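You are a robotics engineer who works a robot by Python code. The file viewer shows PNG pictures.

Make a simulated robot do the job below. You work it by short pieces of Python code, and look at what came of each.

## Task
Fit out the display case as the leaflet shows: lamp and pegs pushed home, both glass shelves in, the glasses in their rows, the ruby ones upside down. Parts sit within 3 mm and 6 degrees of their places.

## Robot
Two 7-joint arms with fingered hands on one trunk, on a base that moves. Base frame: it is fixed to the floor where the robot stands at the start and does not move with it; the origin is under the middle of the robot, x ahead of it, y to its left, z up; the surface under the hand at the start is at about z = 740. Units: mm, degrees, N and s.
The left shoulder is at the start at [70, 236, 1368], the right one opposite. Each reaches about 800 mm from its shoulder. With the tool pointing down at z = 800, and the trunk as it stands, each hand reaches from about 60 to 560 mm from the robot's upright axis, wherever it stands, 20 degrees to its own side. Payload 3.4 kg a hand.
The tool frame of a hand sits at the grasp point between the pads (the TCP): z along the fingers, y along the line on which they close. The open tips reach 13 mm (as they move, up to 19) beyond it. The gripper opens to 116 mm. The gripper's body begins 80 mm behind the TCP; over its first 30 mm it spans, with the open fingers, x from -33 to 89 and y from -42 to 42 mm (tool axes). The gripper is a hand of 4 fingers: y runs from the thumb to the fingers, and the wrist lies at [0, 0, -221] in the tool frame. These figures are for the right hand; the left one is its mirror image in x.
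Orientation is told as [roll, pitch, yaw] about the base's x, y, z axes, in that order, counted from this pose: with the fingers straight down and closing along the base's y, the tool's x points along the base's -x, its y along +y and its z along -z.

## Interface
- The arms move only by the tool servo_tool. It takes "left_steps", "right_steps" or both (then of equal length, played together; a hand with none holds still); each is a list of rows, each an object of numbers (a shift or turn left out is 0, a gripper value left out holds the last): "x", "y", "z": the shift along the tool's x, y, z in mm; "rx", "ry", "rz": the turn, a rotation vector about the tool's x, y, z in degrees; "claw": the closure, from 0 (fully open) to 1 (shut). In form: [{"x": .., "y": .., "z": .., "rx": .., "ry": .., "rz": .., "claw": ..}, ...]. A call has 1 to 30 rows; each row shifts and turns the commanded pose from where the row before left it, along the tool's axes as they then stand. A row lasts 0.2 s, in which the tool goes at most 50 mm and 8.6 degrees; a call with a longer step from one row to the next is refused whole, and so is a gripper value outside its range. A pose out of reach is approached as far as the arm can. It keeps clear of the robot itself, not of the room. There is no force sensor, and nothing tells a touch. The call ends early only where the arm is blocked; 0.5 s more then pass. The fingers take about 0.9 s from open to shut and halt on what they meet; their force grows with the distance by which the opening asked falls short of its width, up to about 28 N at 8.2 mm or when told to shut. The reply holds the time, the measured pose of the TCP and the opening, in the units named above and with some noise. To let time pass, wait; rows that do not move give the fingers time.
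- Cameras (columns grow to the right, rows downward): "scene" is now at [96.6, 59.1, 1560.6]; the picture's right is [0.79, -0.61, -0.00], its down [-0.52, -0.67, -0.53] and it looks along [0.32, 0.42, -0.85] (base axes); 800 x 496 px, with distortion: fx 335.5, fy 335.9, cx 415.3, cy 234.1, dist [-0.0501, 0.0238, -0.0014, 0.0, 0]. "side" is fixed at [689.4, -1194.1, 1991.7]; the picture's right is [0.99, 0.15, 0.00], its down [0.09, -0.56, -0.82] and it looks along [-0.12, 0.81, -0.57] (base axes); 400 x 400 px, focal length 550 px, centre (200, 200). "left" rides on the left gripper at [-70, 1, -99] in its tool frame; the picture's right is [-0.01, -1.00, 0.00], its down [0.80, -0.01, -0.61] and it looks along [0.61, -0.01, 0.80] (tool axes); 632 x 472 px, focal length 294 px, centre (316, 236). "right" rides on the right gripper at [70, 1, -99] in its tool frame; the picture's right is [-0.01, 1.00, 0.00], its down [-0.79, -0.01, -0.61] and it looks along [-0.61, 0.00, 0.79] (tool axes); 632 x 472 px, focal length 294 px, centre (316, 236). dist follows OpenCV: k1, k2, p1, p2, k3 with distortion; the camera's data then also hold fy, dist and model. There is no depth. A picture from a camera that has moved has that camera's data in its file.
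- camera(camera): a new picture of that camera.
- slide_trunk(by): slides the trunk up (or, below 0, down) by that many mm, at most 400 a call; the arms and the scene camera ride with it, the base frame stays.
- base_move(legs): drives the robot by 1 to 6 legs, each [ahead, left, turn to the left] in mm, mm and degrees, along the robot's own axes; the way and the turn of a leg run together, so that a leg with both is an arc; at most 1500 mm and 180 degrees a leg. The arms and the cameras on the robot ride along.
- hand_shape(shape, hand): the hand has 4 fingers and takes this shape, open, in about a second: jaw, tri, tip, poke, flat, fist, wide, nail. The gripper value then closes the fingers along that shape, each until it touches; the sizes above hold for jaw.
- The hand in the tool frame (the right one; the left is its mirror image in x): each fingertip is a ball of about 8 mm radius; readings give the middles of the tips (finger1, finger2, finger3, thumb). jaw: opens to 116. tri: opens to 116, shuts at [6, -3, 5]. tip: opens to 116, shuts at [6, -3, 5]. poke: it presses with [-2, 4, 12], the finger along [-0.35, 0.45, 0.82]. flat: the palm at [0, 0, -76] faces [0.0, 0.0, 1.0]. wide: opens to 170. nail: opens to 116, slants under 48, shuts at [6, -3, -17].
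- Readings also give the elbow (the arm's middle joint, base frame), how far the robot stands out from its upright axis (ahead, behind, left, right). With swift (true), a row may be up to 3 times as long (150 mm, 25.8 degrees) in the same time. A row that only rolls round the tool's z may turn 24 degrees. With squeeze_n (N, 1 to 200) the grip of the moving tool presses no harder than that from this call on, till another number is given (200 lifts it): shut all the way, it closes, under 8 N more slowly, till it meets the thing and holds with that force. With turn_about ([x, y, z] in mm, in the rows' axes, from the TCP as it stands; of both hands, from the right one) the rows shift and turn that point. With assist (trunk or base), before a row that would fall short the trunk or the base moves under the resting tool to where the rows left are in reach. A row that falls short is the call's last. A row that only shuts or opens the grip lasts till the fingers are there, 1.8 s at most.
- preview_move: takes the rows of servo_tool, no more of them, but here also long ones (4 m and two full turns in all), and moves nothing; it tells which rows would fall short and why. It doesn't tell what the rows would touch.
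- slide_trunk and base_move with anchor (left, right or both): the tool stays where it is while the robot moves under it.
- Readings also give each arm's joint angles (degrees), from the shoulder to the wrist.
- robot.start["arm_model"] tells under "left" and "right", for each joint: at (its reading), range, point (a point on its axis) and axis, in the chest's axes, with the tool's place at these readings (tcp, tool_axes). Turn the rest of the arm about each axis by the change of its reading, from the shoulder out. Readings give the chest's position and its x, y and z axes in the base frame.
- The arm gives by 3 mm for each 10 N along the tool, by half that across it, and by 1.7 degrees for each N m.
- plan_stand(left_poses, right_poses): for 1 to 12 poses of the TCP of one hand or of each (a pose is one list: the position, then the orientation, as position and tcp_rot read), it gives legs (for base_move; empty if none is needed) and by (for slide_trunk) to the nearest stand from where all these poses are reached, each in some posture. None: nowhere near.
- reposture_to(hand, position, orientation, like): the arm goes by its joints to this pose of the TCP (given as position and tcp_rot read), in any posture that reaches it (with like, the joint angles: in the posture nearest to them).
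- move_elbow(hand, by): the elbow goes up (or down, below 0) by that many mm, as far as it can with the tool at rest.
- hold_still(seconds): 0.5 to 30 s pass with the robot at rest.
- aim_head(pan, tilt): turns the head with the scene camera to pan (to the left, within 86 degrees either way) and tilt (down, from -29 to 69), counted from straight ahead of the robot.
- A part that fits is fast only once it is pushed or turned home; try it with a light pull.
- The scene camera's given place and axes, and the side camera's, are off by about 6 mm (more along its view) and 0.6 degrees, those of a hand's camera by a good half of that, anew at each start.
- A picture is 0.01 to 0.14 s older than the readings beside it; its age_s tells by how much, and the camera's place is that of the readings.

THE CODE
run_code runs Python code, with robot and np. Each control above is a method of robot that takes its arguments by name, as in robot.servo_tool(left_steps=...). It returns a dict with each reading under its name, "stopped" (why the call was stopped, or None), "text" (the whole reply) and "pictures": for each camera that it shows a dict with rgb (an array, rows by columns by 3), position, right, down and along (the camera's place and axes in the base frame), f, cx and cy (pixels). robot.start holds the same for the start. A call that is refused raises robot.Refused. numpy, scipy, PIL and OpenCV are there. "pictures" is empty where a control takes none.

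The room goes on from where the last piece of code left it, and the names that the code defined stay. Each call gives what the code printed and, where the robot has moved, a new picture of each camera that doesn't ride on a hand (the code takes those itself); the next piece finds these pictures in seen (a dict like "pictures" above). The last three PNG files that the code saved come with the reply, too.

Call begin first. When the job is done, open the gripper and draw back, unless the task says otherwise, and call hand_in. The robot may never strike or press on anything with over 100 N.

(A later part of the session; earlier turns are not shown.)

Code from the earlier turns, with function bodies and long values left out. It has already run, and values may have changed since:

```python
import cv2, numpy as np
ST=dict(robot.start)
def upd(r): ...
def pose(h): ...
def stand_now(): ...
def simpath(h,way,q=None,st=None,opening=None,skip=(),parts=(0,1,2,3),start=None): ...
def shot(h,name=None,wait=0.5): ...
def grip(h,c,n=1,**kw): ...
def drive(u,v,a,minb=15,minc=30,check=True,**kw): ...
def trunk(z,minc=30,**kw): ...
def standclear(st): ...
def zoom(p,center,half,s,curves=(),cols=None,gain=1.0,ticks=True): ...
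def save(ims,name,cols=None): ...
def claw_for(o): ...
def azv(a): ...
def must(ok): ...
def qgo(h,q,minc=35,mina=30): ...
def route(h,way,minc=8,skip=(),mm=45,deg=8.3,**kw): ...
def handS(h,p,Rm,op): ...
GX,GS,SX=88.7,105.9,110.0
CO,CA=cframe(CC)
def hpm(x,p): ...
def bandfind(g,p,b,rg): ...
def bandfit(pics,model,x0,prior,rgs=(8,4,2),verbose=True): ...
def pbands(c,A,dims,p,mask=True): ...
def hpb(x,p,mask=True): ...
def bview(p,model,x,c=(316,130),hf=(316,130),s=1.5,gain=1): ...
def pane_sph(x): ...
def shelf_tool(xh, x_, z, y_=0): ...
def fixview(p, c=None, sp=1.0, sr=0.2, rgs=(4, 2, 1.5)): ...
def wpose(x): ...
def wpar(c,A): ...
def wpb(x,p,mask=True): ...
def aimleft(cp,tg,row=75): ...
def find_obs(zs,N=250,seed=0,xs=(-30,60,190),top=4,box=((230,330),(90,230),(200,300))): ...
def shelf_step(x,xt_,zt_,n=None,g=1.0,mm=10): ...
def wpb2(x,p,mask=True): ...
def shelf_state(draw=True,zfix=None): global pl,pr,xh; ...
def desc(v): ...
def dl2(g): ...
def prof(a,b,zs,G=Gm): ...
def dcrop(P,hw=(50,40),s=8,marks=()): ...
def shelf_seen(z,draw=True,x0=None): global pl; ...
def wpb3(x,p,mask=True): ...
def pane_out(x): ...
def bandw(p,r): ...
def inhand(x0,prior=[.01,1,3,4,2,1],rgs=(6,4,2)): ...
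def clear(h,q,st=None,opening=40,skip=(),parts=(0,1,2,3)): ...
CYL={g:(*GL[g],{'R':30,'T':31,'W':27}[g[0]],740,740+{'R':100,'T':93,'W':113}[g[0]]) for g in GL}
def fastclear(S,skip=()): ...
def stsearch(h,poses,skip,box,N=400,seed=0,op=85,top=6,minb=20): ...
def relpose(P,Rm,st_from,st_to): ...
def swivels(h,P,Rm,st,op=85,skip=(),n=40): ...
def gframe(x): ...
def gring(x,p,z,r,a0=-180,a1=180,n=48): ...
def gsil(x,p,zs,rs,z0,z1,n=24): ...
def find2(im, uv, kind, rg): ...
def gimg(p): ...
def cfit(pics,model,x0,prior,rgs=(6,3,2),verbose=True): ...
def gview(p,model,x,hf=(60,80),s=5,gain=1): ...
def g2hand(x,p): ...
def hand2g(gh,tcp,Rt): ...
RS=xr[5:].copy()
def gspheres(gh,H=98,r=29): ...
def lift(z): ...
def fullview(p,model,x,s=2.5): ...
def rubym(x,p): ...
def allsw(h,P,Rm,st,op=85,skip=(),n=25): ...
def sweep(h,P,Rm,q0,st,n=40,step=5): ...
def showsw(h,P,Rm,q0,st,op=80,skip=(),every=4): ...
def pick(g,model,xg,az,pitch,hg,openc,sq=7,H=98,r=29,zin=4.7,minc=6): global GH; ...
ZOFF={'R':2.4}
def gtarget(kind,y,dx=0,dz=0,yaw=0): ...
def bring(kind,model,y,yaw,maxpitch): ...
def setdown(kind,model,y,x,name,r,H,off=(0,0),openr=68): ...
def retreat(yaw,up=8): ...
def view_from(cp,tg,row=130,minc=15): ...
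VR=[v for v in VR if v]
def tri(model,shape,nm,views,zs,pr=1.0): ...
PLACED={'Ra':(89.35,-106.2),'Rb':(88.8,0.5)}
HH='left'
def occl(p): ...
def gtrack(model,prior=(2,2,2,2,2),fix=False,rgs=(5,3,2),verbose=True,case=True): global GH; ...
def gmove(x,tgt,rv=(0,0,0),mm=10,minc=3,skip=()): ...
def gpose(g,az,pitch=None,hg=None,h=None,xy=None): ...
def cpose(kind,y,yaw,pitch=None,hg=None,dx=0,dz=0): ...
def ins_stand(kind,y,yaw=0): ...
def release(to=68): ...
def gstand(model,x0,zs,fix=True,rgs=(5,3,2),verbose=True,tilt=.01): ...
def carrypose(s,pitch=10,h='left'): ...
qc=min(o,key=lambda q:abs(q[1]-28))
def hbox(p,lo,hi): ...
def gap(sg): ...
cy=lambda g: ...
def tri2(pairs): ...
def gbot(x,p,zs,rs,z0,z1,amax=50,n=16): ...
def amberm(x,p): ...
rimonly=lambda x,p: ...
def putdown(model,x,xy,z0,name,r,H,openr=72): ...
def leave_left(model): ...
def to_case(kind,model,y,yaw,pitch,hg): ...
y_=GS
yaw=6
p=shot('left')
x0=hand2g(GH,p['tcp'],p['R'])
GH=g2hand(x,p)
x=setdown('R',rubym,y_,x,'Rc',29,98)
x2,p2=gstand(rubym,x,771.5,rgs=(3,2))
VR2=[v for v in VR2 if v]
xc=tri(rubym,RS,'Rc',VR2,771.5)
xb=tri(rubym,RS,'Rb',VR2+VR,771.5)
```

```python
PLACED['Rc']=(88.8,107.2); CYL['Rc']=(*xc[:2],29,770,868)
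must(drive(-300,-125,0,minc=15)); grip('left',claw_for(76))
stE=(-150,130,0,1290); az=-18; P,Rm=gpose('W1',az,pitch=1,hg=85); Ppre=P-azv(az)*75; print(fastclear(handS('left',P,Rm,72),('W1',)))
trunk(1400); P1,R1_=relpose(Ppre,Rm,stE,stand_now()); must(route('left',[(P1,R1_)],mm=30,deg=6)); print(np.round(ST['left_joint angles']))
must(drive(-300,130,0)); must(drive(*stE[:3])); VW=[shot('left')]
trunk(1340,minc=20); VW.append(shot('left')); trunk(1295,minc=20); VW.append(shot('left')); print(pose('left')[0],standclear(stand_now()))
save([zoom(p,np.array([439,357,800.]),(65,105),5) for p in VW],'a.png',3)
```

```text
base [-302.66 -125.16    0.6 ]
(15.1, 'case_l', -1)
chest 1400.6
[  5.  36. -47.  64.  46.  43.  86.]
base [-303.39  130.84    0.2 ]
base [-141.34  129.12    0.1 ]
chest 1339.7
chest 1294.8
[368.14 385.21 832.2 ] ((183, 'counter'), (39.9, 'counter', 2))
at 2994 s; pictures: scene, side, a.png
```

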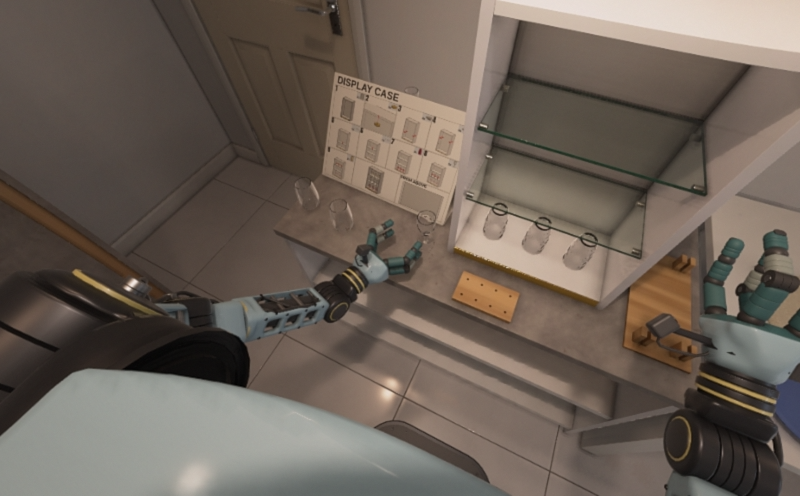

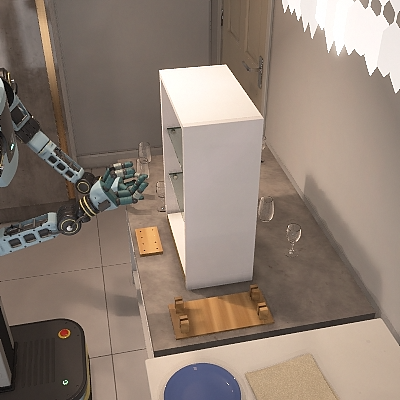

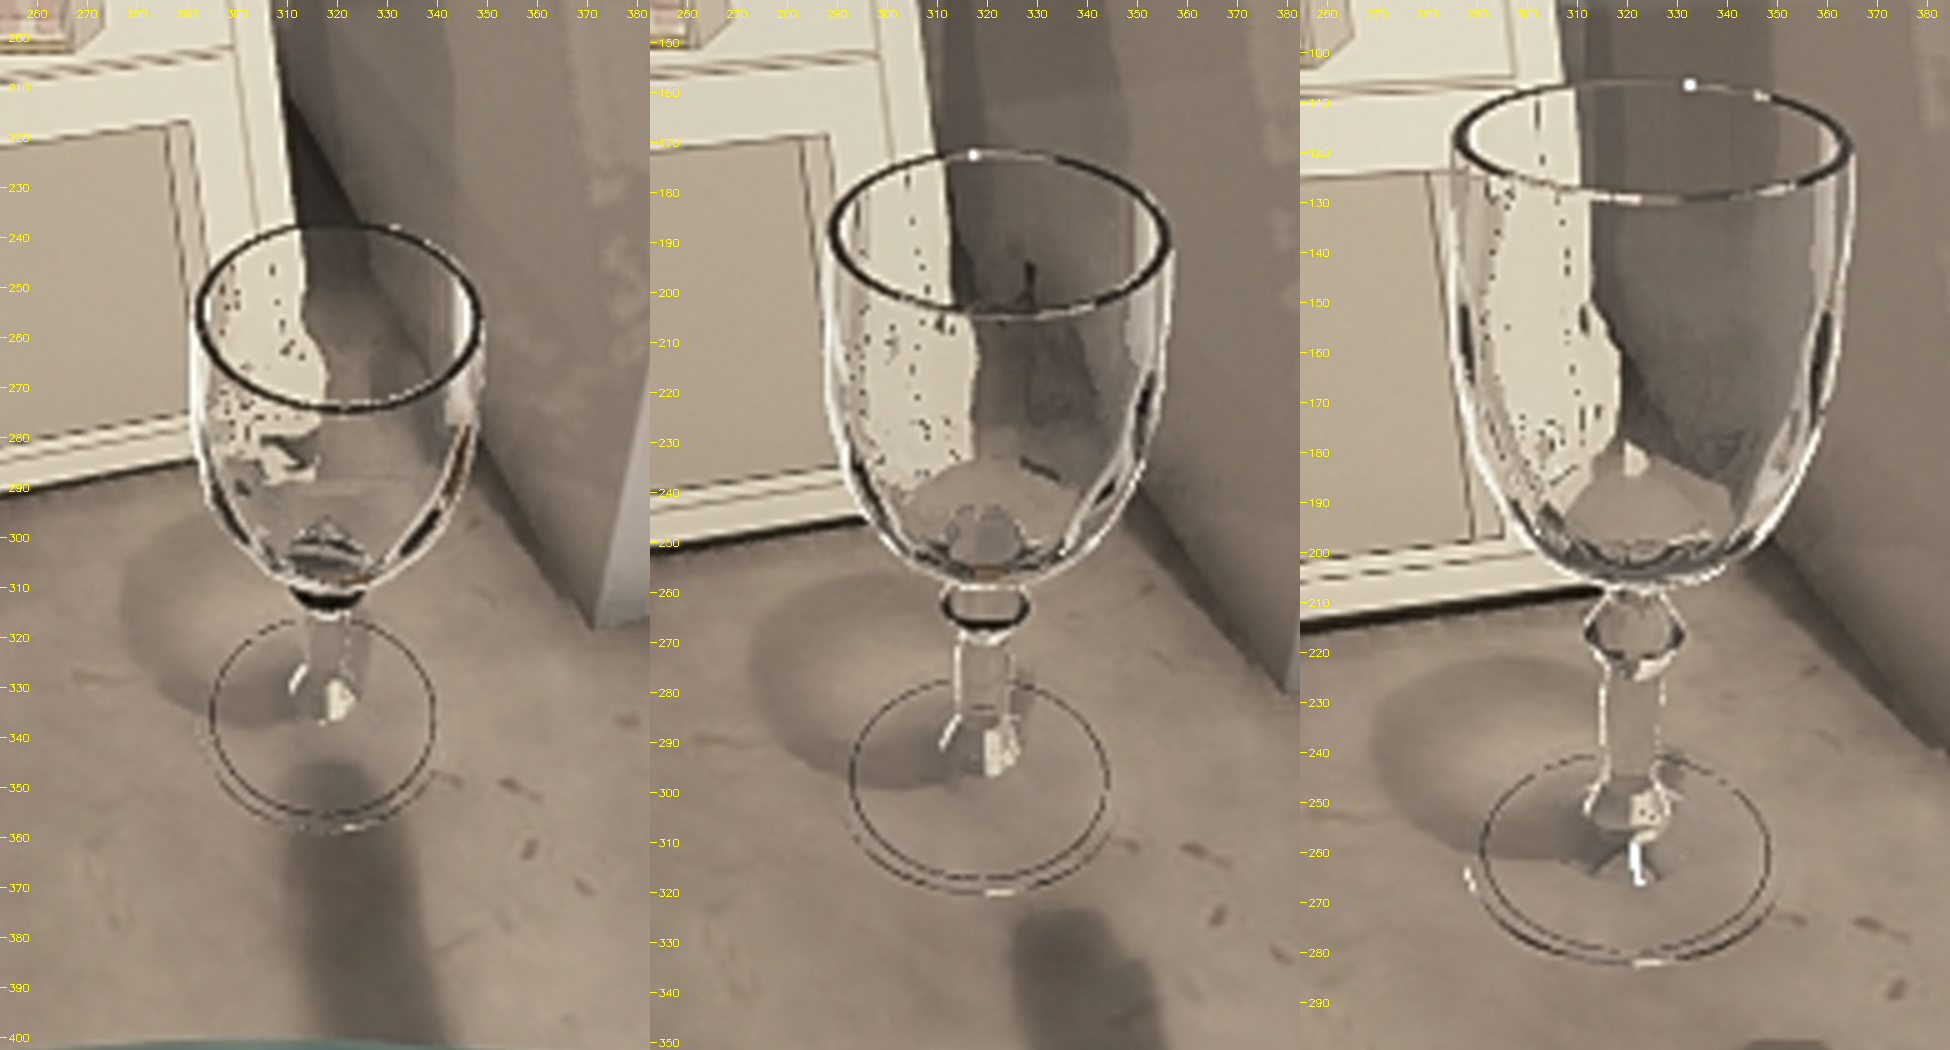

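```python
WZ=[52,58,68,82,96,110]; WS=np.array([110,22,3,23,0.5,25.5, 6,15,21,24,24,23.])
def winem(x,p):
    s=x[5:] if len(x)>5 else WS; H,rt,zf,rf,zo,ro=s[:6]; rs=s[6:12]; T=lambda n:np.ones(n,bool)
    L=[(gring(x,p,H,rt,a,b,18),'k',T(18),1) for a,b in((45,135),(225,315))]+[(gring(x,p,H,rt,a,b,14),'r',T(14),0.6) for a,b in((-40,40),(140,220))]
    L+=[(gring(x,p,zf,rf,a,b,18),'k',T(18),1) for a,b in((50,140),(220,310))]+[(gring(x,p,zf,rf,-40,40,12),'k',T(12),0.4)]
    return L+[(P,'o',m,0.4) for P,m in gsil(x,p,WZ,rs,62,104,18)]
xw1=cfit(VW,lambda x,p:winem(x,p)[:4],np.r_[439,354,740,0,0,WS],[6,8,.01,.01,.01,8,2]+[.01]*10,rgs=(12,8,4,2))
xw2=cfit(VW,lambda x,p:winem(x,p)[:6],xw1,[3,3,.01,.01,.01,3,2,3,3]+[.01]*8,rgs=(4,3,2))
xw3=cfit(VW,winem,xw2,[3,3,.01,.01,.01,3,2,2,2,.01,.01]+[3]*6,rgs=(3,2,2))
save([gview(p,winem,xw3,(65,105),5) for p in VW],'a.png',3)
```

```text
cfit [440.74 354.82 740.     0.     0.   110.86  22.14   3.    23.     0.5   25.5    6.    15.    21.    24.    24.    23.  ] n [[18, 18, 14, 11], [18, 18, 13, 14], [18, 18, 14, 12]] med 0.17 inl 0.93
cfit [440.78 354.86 740.     0.    -0.   110.85  22.14  -0.09  23.05   0.5   25.5    6.    15.    21.    24.    24.    23.  ] n [[18, 18, 14, 11, 18, 18], [18, 18, 13, 14, 18, 18], [18, 18, 14, 12, 17, 17]] med 0.23 inl 0.93
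cfit [440.88 354.84 740.     0.    -0.   110.82  22.15  -0.15  23.04   0.5   25.5    6.09  14.64  21.29  24.21  24.52  24.23] n [[18, 18, 14, 11, 18, 18, 12, 16, 17], [18, 18, 13, 14, 18, 18, 12, 18, 18], [18, 18, 14, 12, 17, 17, 9, 18, 18]] med 0.2 inl 0.95
at 2994 s; pictures: a.png
```

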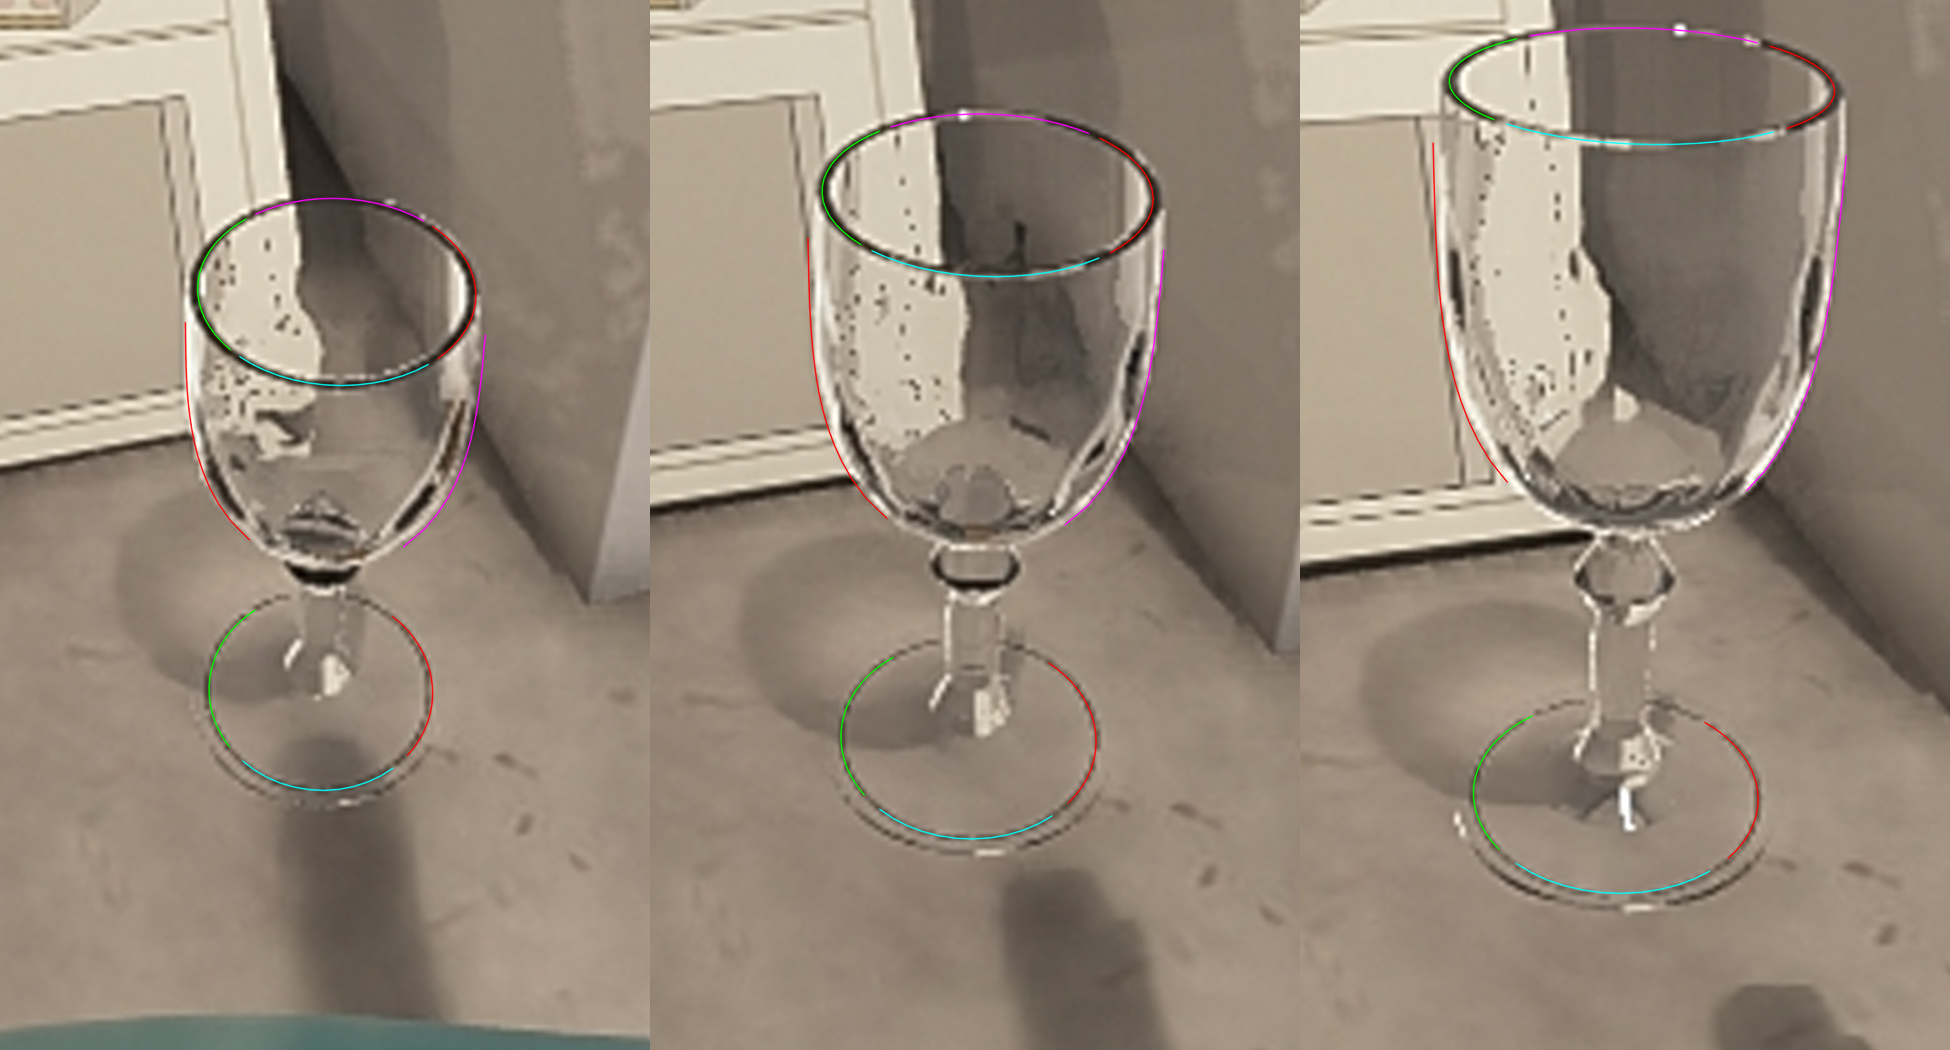

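```python
WS=xw3[5:].copy(); CYL['W1']=(*xw3[:2],26,740,852)
grip('left',claw_for(70)); print(fastclear(handS('left',*gpose('W1',-18,pitch=1,hg=86),70),('W1',)))
trunk(1270,anchor='left')
x=pick('W1',winem,xw3[:5],-18,1,86,57,sq=6,H=111,r=26)
```

```text
(13.2, 'case_l', -1)
chest 1269.6
left at [435.74 354.8  825.4 ] err [0.86 1.43 0.68] [ 0.22 -0.15  0.1 ] open 70.6
glass [440.21 354.69 739.52] q [  0.96 148.  ] err in tool [-0.87  0.78  0.06]
38.4 [[-18.6, 27.8, 4.9], [19.3, 24.2, 4.7], [19.0, -24.7, 5.8], [-19.0, -28.4, 3.4]]
glass [439.82 354.54 739.58] tilt [0.01 0.04] q [ 0.96 80.  ] | hand [85.51  0.91  5.92] -1.0 38.3 | fix None
glass [440.65 355.04 750.08] tilt [ 0.37 -0.04] q [ 0.95 81.  ] | hand [85.5   0.94  5.39] -0.7 38.3 | fix None
at 3005 s; pictures: scene, side, a.png
```

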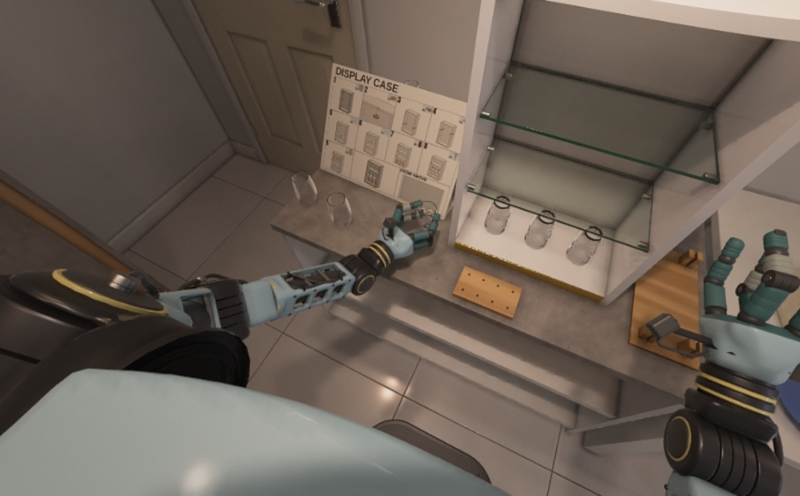

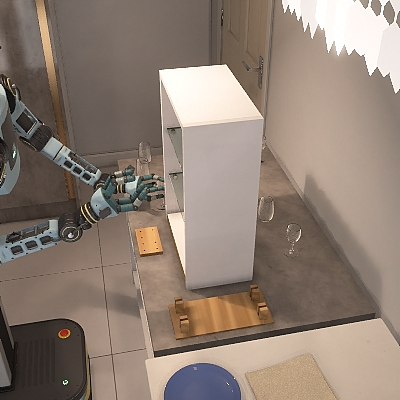

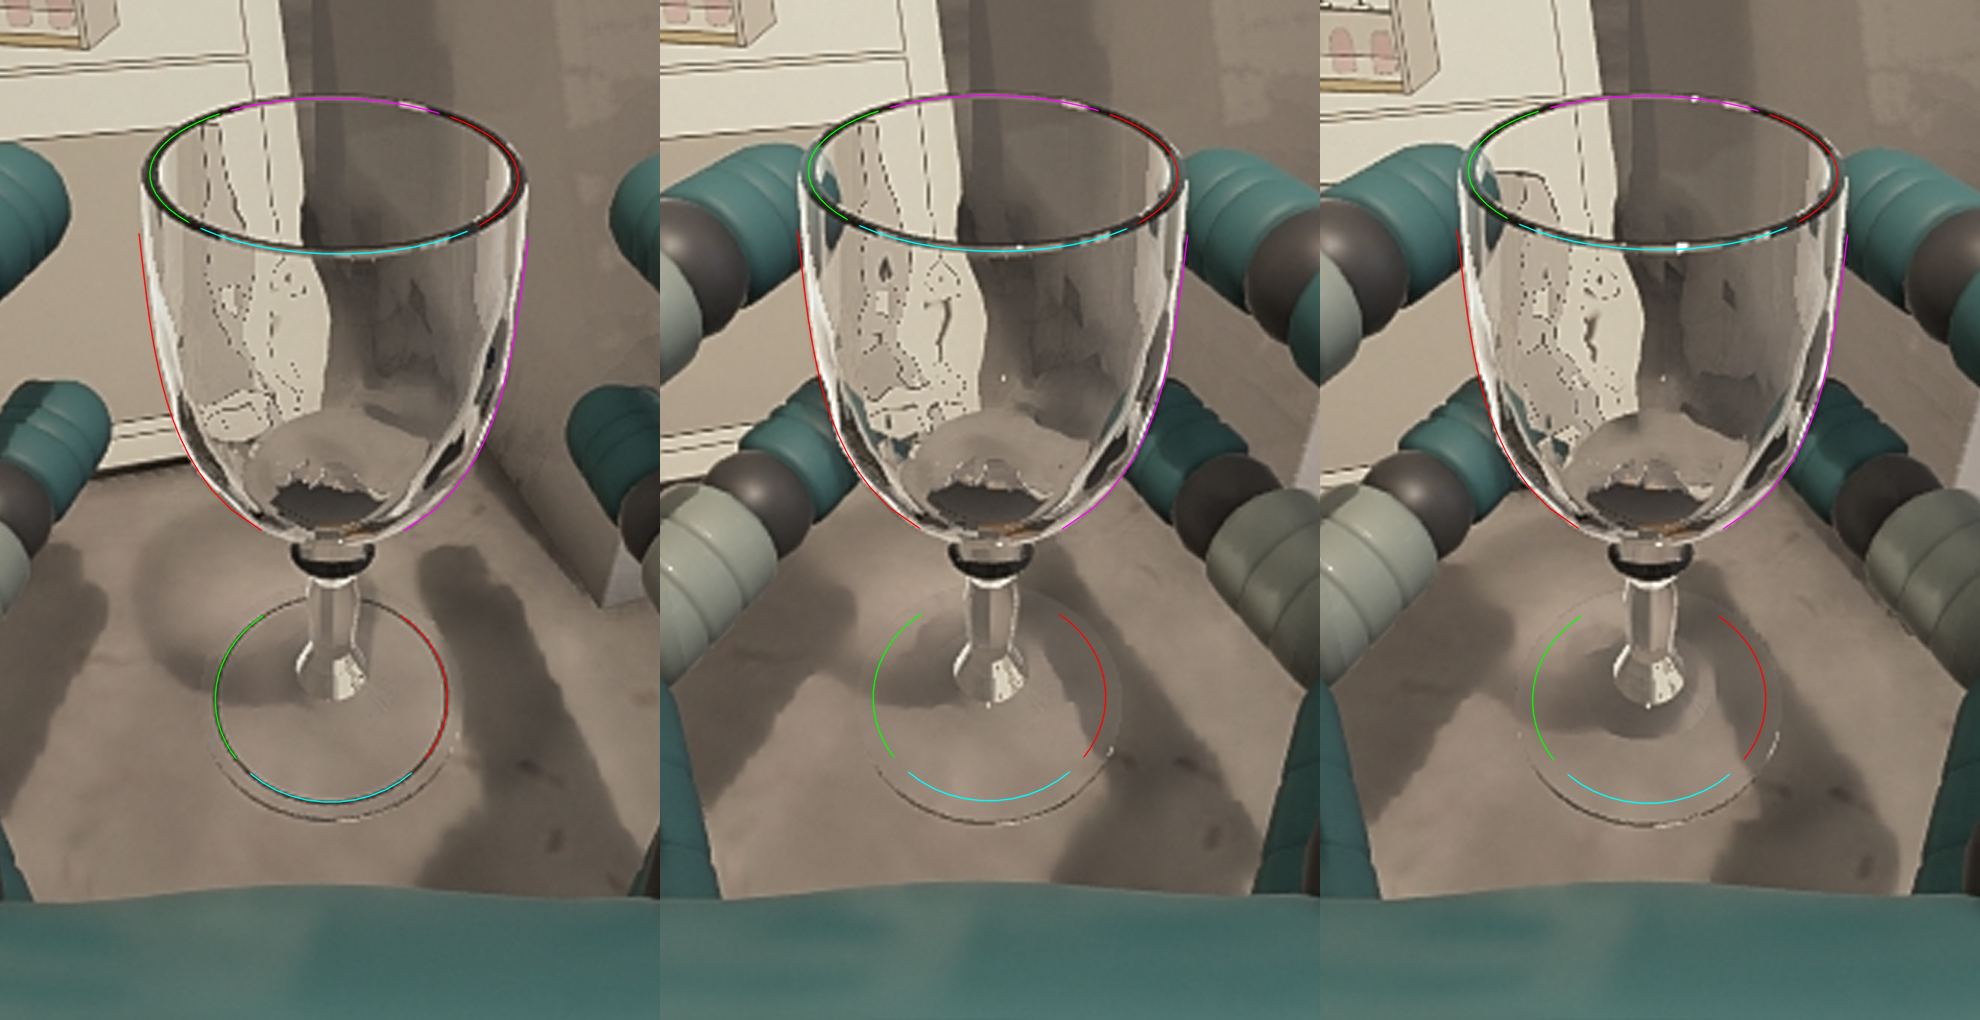

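```python
def wineh(x,p):
    s=x[5:] if len(x)>5 else WS; L=winem(x,p); return L[:4]+L[7:]+[(gring(x,p,s[4],s[5],-50,50,30),'r',np.ones(30,bool),1)]
def wines(x,p):
    return wineh(x,p)+winem(x,p)[4:6]
x0=np.r_[xw3[:5],WS]; x0[9:11]=[0.8,26.2]
xw4=cfit(VW,wines,x0,[1,1,.01,.01,.01,.01,.01,.01,.01,.5,1]+[.01]*6,rgs=(1.5,1.5)); WS=xw4[5:].copy()
x,p=gtrack(wineh,case=False,rgs=(3,2)); save([gview(p,wineh,x,(110,170),3)],'b.png')
def gspheres(gh,H=98,r=29): return np.array([(*(gh[0]+gh[1]*z),r) for z in np.linspace(r-2,H-r+3,3)])
p0,R0_=pose('left'); must(route('left',[(p0+[-25,15,15],R0_),(p0+[-110,35,40],R0_)],mm=15,skip=('counter',)))
ZOFF['W']=-0.3; y_=GS; yaw=6
for yw in(0,6,10): print(yw,[fastclear(handS('left',*cpose('W',y_,yw,pitch=1,hg=86,dx=dx,dz=dz),62)) for dx,dz in((0,0),(0,6),(-40,9))])
to_case('W',wineh,y_,yaw,1,86)
x=bring('W',wineh,y_,yaw,3)
```

```text
cfit [440.89 354.85 740.     0.    -0.   110.82  22.15  -0.15  23.04   0.02  26.28   6.09  14.64  21.29  24.21  24.52  24.23] n [[18, 18, 14, 11, 17, 17, 27, 18, 18], [18, 18, 13, 14, 18, 18, 30, 18, 18], [18, 18, 14, 12, 17, 16, 29, 17, 17]] med 0.2 inl 0.97
glass [439.79 355.26 750.29] tilt [0.43 0.25] q [  0.91 107.  ] | hand [85.35  0.91  4.51] -0.4 38.3 | fix None
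0 [(9.8, 'case_l', -1), (9.8, 'case_l', -1), (10.0, 'case_l', -1)]
6 [(15.2, 'case_l', -1), (15.2, 'case_l', -1), (19.8, 'case_l', -1)]
10 [(17.3, 'shelf2', -1), (16.5, 'shelf2', -1), (26.8, 'case_l', -1)]
base [-433.6  126.5    0.9]
base [-434.12  126.81   -0.3 ]
chest 1432.1
[-27.  29. -14. 102.  73.  33.  42.]
base [-328.54 -121.17    0.1 ]
base [-113.28 -131.54    0.1 ]
glass [-93.22  83.33 978.51] tilt [0.03 1.46] q [ 0.84 94.  ] | hand [85.08  0.88  2.78] 0.5 37.6 | fix (array([-1.3, -0.3,  0.8, -0.1, -0. , -0. ]), 195, 0.22)
glass [-48.99  91.11 960.7 ] tilt [ 0.31 -0.31] q [  0.97 106.  ] | hand [85.34  0.88  4.13] 0.1 37.6 | fix (array([ 0.2, -0.4,  0.2, -0. , -0. ,  0.1]), 103, 0.2)
clear (5.4, 'shelf1', 3)
glass [ 43.93 103.96 957.39] tilt [ 0.39 -0.32] q [  0.82 112.  ] | hand [85.22  0.98  4.15] 0.1 37.5 | fix None
clear (20.1, 'shelf2', 2)
glass [ 89.49 103.43 955.3 ] tilt [ 0.43 -0.27] q [  0.85 109.  ] | hand [85.21  1.04  4.09] 0.1 37.5 | fix None
at 3031 s; pictures: scene, side, b.png, a.png
```

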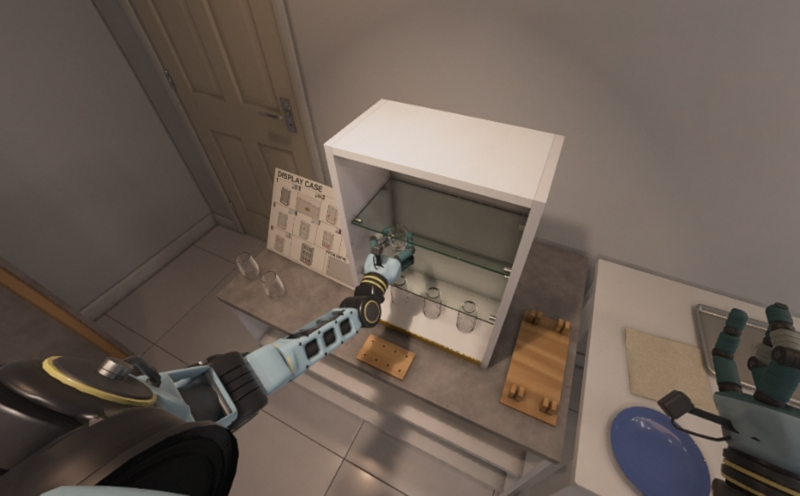

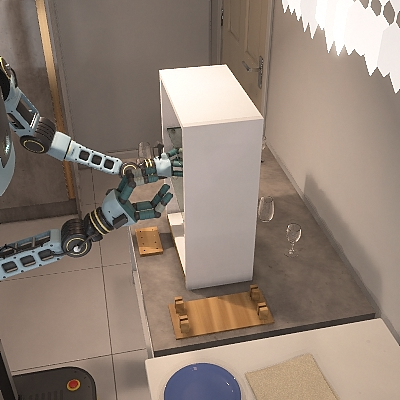

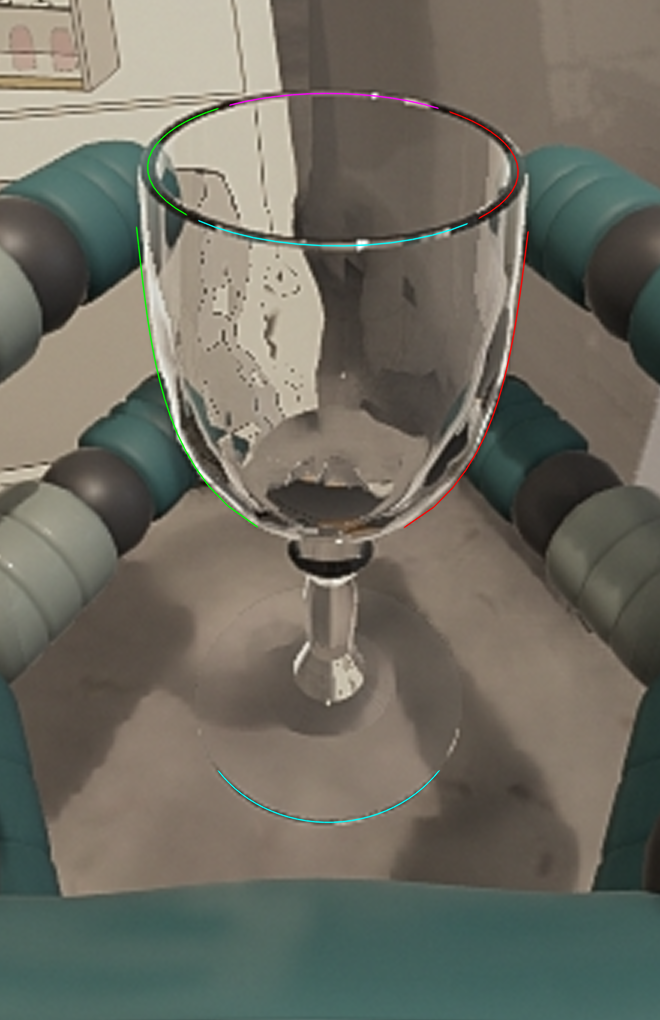

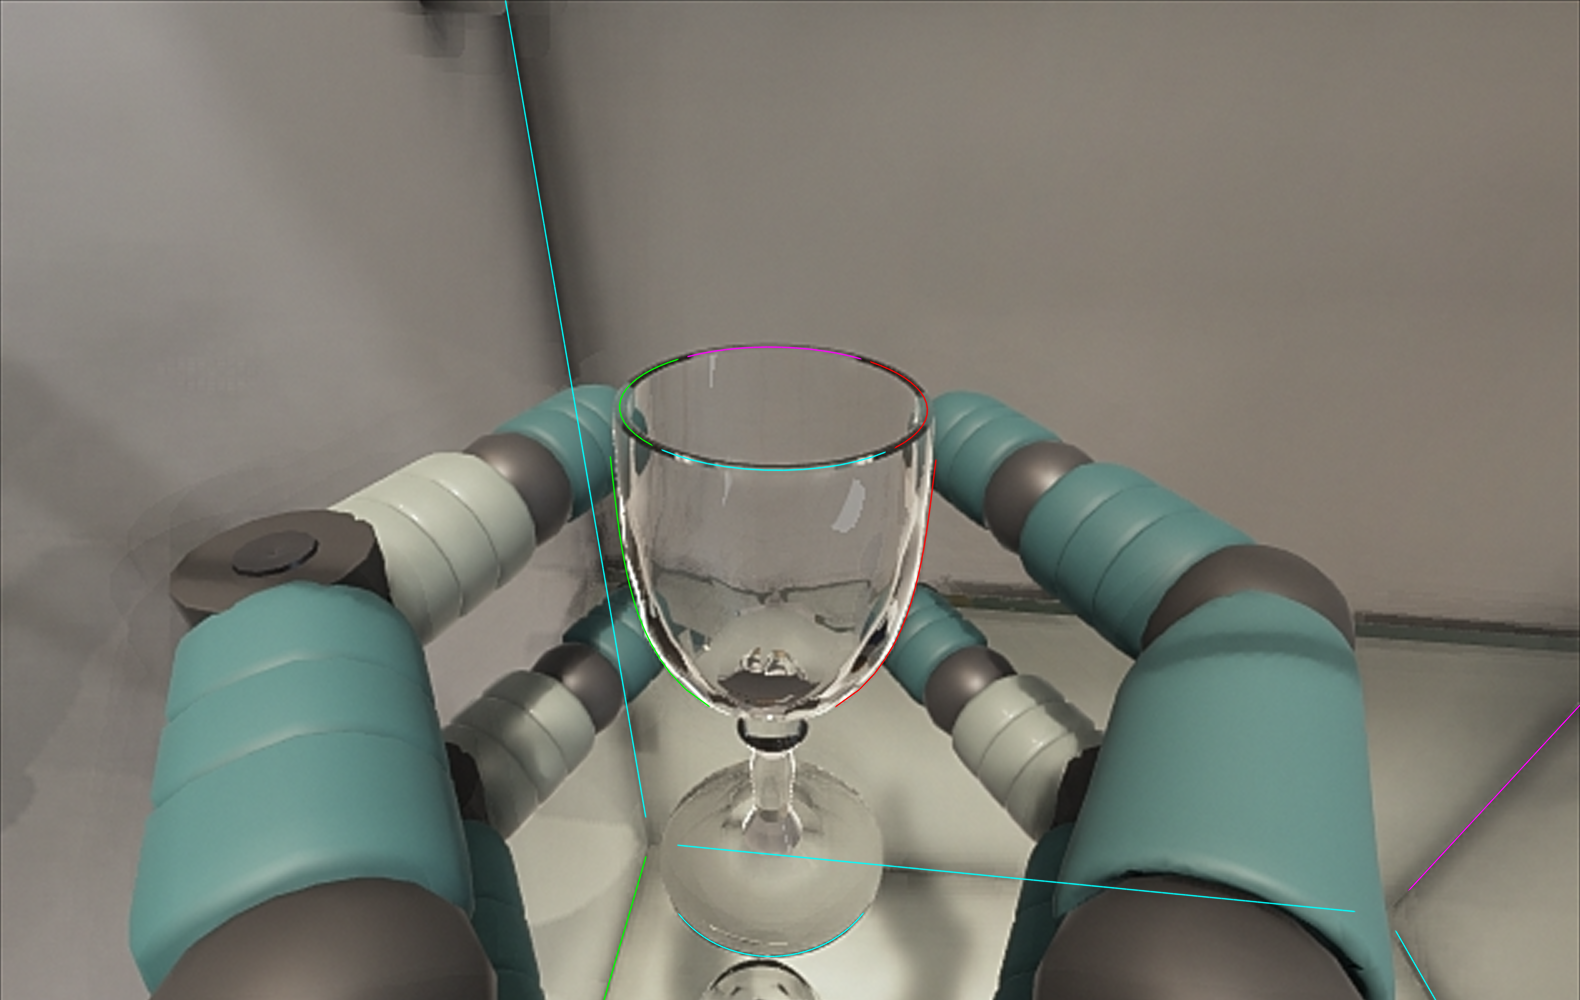

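```python
x=setdown('W',wineh,y_,x,'Wc',26,112,openr=62)
retreat(yaw,up=3); x2,p2=gstand(wineh,x,949.5,rgs=(4,2)); VWc=[p2]
save([fullview(p2,wineh,x2)],'b.png')
```

```text
glass [ 88.31 106.56 950.44] tilt [ 0.46 -0.84] q [  0.82 101.  ] | hand [85.2   1.21  4.59] -0.4 38.4 | fix None
glass [ 91.19 104.9  950.09] tilt [-0.41 -0.89] q [  0.76 101.  ] | hand [85.02 -0.25  4.84] -0.3 38.4 | fix None
open 62.1
stands [ 89.89 106.43 949.98] q [  0.76 122.  ] | fix None cam [ 429.  189. 1102.]
stands [ 90.53 105.64 949.99] q [  0.83 110.  ] | fix (array([-0.54,  0.47,  0.31, -0.03, -0.01,  0.03]), 161, 0.24) cam [ 300.  173. 1107.]
at 3041 s; pictures: scene, side, a.png, b.png
```

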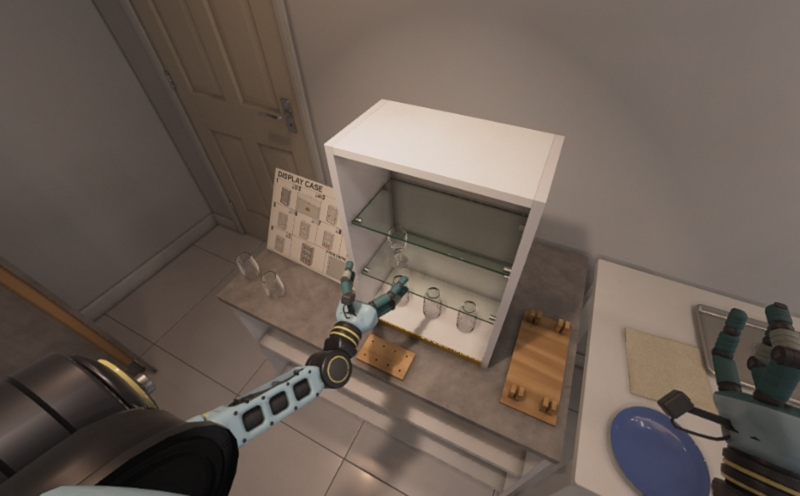

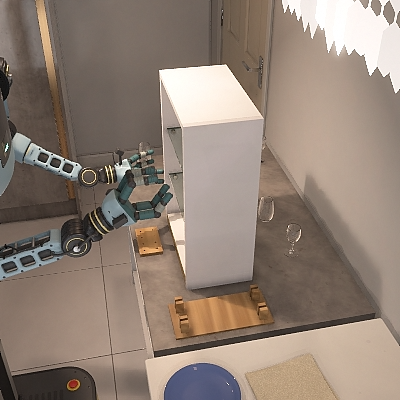

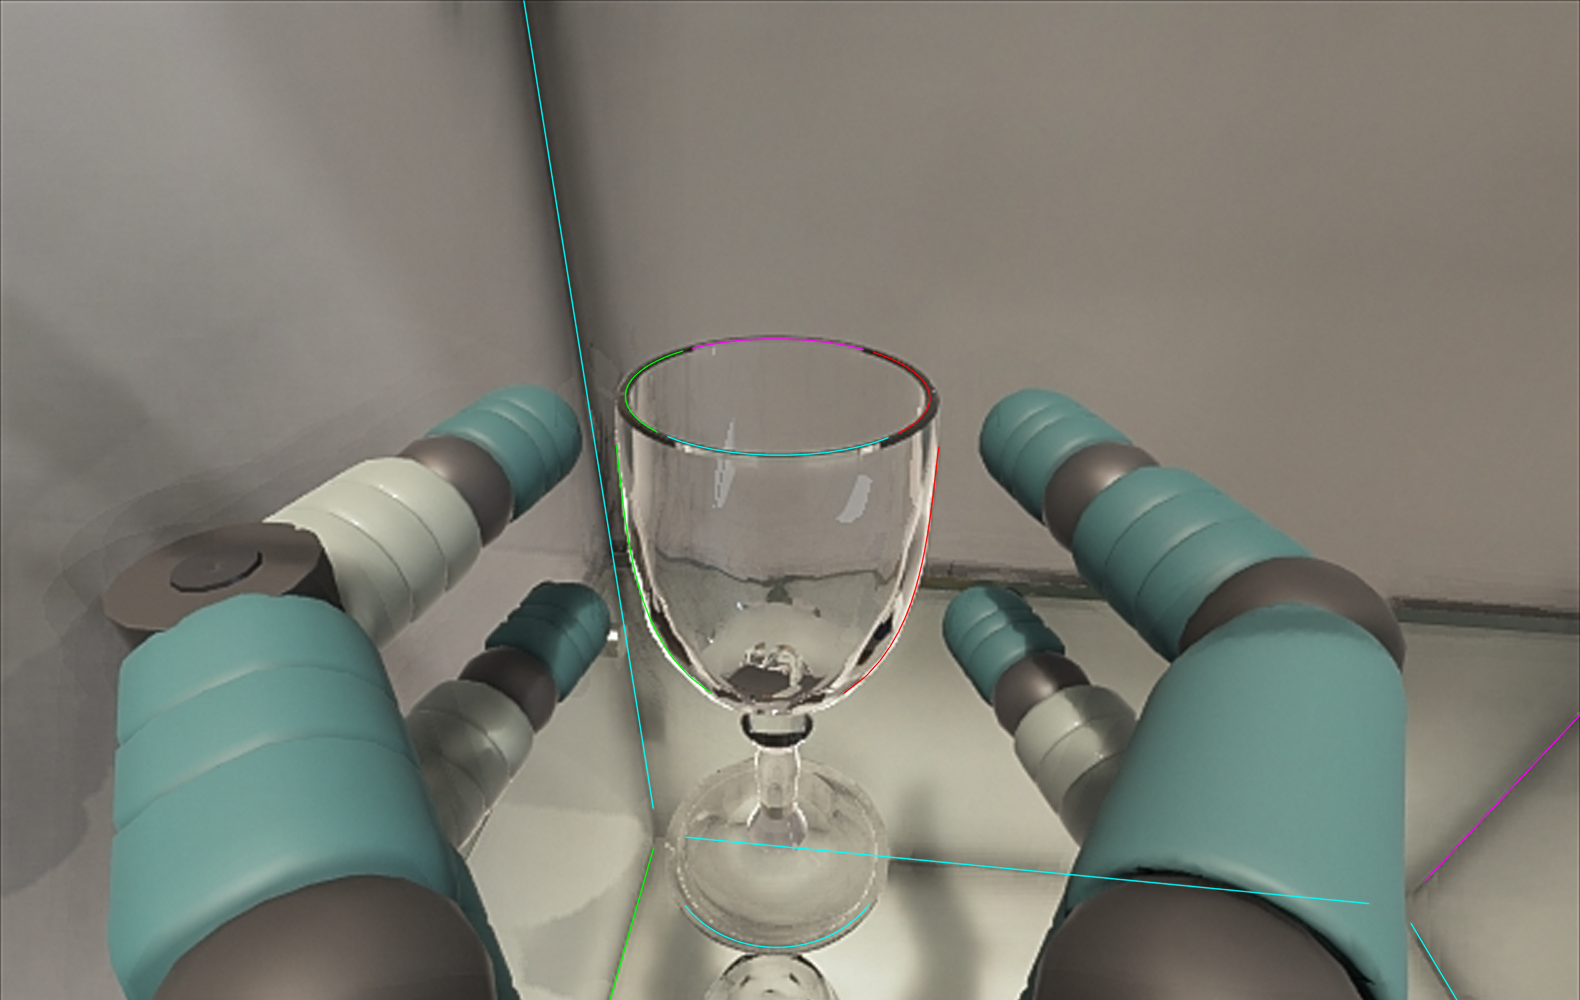

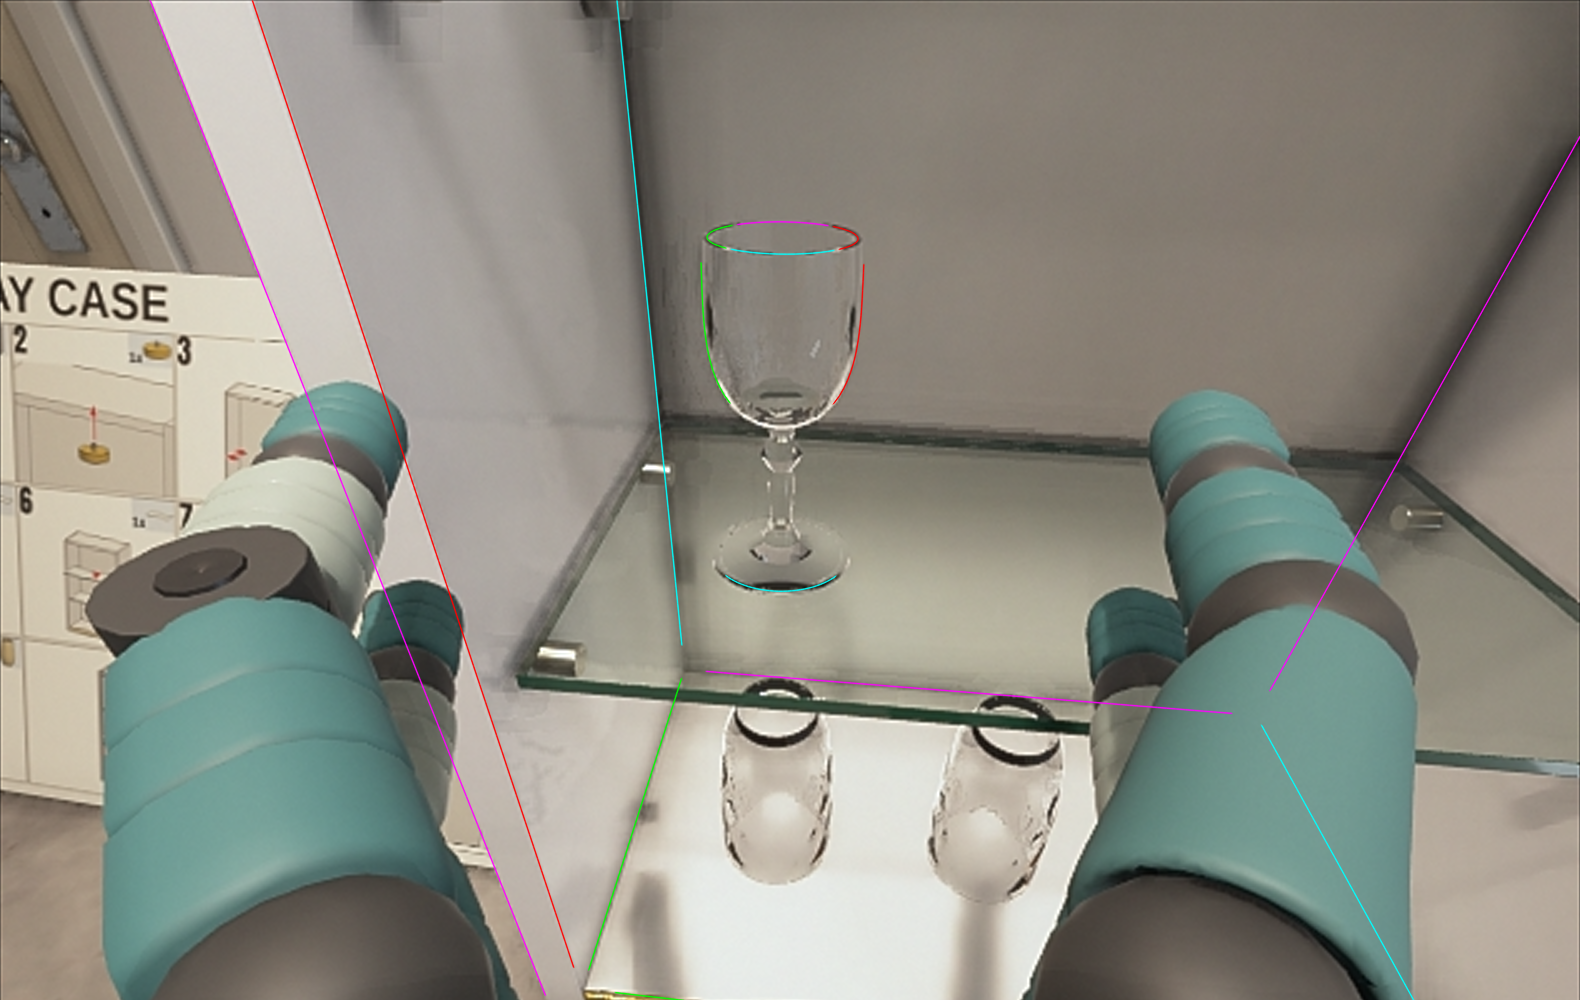

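```python
def enter_left():
    s=stand_now(); must(drive(-420,s[1],0,minc=15)); grip('left',claw_for(72)); trunk(1433)
    Pc,Rc=carrypose(stand_now()); 
    if not route('left',[(Pc,Rc)],mm=30,deg=6): must(qgo('left',qc))
    print(np.round(ST['left_joint angles']))
    must(drive(-420,600,0)); must(drive(-420,600,-69.8)); must(drive(-260,850,-69.8)); gap(1)
    must(drive(392,1135,-90,minc=22)); must(drive(490,1150,-90,minc=22)); must(drive(500,1330,-90,minc=22)); upd(robot.aim_head(pan=30,tilt=55))
enter_left()
stF=(515,1262,-90,1235); az=-62; P,Rm=gpose('W2',az,pitch=1,hg=86); Ppre=P-azv(az)*70+[0,0,10]; print(fastclear(handS('left',P,Rm,70),('W2',)))
P1,R1_=relpose(Ppre,Rm,stF,stand_now()); ok,c,q,m_=simpath('left',[(P1,R1_)]); print(ok,c,np.round(q),m_); print(clear('left',q,stF,70),simpath('left',[(P,Rm)],q=q,st=stF,start=(Ppre,Rm),skip=('W2','counter')))
```

```text
base [-420.1  -132.77   -0.1 ]
chest 1431.9
[-18.  36. -14. 117. 135.  28. -14.]
base [-428.91  614.76    0.8 ]
base [-417.35  599.64  -71.3 ]
base [-269.24  851.26  -69.4 ]
base [-115.85  944.04  -69.5 ]
base [  20.73 1002.89  -69.2 ]
base [ 139.39 1040.32  -68.9 ]
base [ 271.22 1095.42  -69.1 ]
base [ 399.05 1135.56  -69.5 ]
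base [ 389.29 1133.83  -89.8 ]
base [ 491.12 1150.71  -90.1 ]
base [ 498.23 1327.72  -90.1 ]
(25.4, 'wall', -1)
True (58.0, 'wall', 0) [ -1.  11. -10.  73.  78.  38.  30.] 32.06663382309702
(39.7, 'counter', 2) (True, (24.3, 'wall', 3), array([ 16.22,  13.62, -14.7 ,  49.97,  73.35,  38.34,  42.88]), 35.25034141387776)
at 3077 s; pictures: scene, side
```

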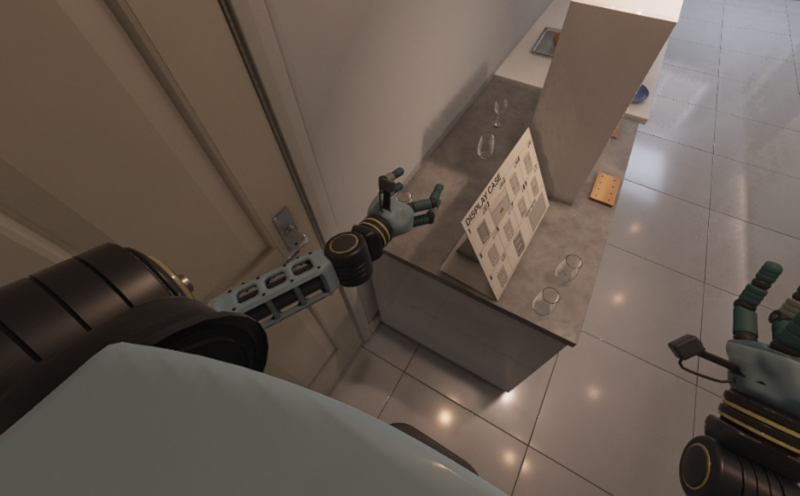

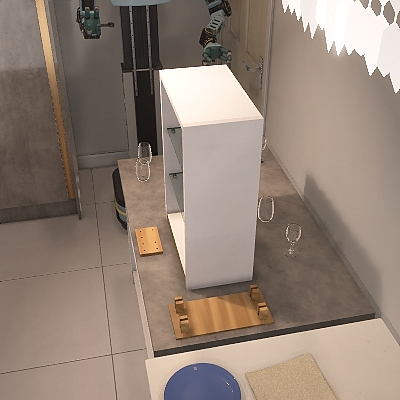

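```python
must(route('left',[(P1,R1_)],mm=25,deg=5,minc=25)); print(np.round(ST['left_joint angles']))
must(drive(*stF[:3],minc=25)); trunk(1300,minc=20); pE=shot('left'); xg=cfit([pE],wines,[912.7,629,740,0,0],[10,10,.01,.01,.01],rgs=(8,4,2)); CYL['W2']=(*xg[:2],26,740,852)
trunk(1235,minc=15); pF=shot('left'); xg=cfit([pF],wines,xg,[5,5,.01,.01,.01],rgs=(4,3,2)); print(pose('left')[0],standclear(stand_now()))
print(simpath('left',[gpose('W2',az,pitch=1,hg=86,xy=xg[:2])],skip=('counter',)))
save([gview(k,wines,xg,(110,130),3.5) for k in(pE,pF)],'a.png',2)
```

```text
[ -1.  13. -12.  75.  80.  39.  29.]
base [ 513.89 1263.62  -90.2 ]
chest 1302.7
cfit [912.96 626.64 740.     0.     0.  ] n [[18, 18, 14, 14, 17, 18, 29, 18, 18]] med 0.15 inl 0.98
chest 1234.2
cfit [913.41 625.69 740.     0.     0.  ] n [[18, 18, 14, 14, 17, 17, 29, 16, 16]] med 0.1 inl 0.99
[874.75 694.33 835.9 ] ((209, 'cab'), (41.1, 'counter', 2))
(True, (9.7, 'W2', 3), array([ 17.52,  14.6 , -16.67,  48.58,  75.23,  39.  ,  43.21]), 36.612034744224374)
at 3086 s; pictures: scene, side, a.png
```

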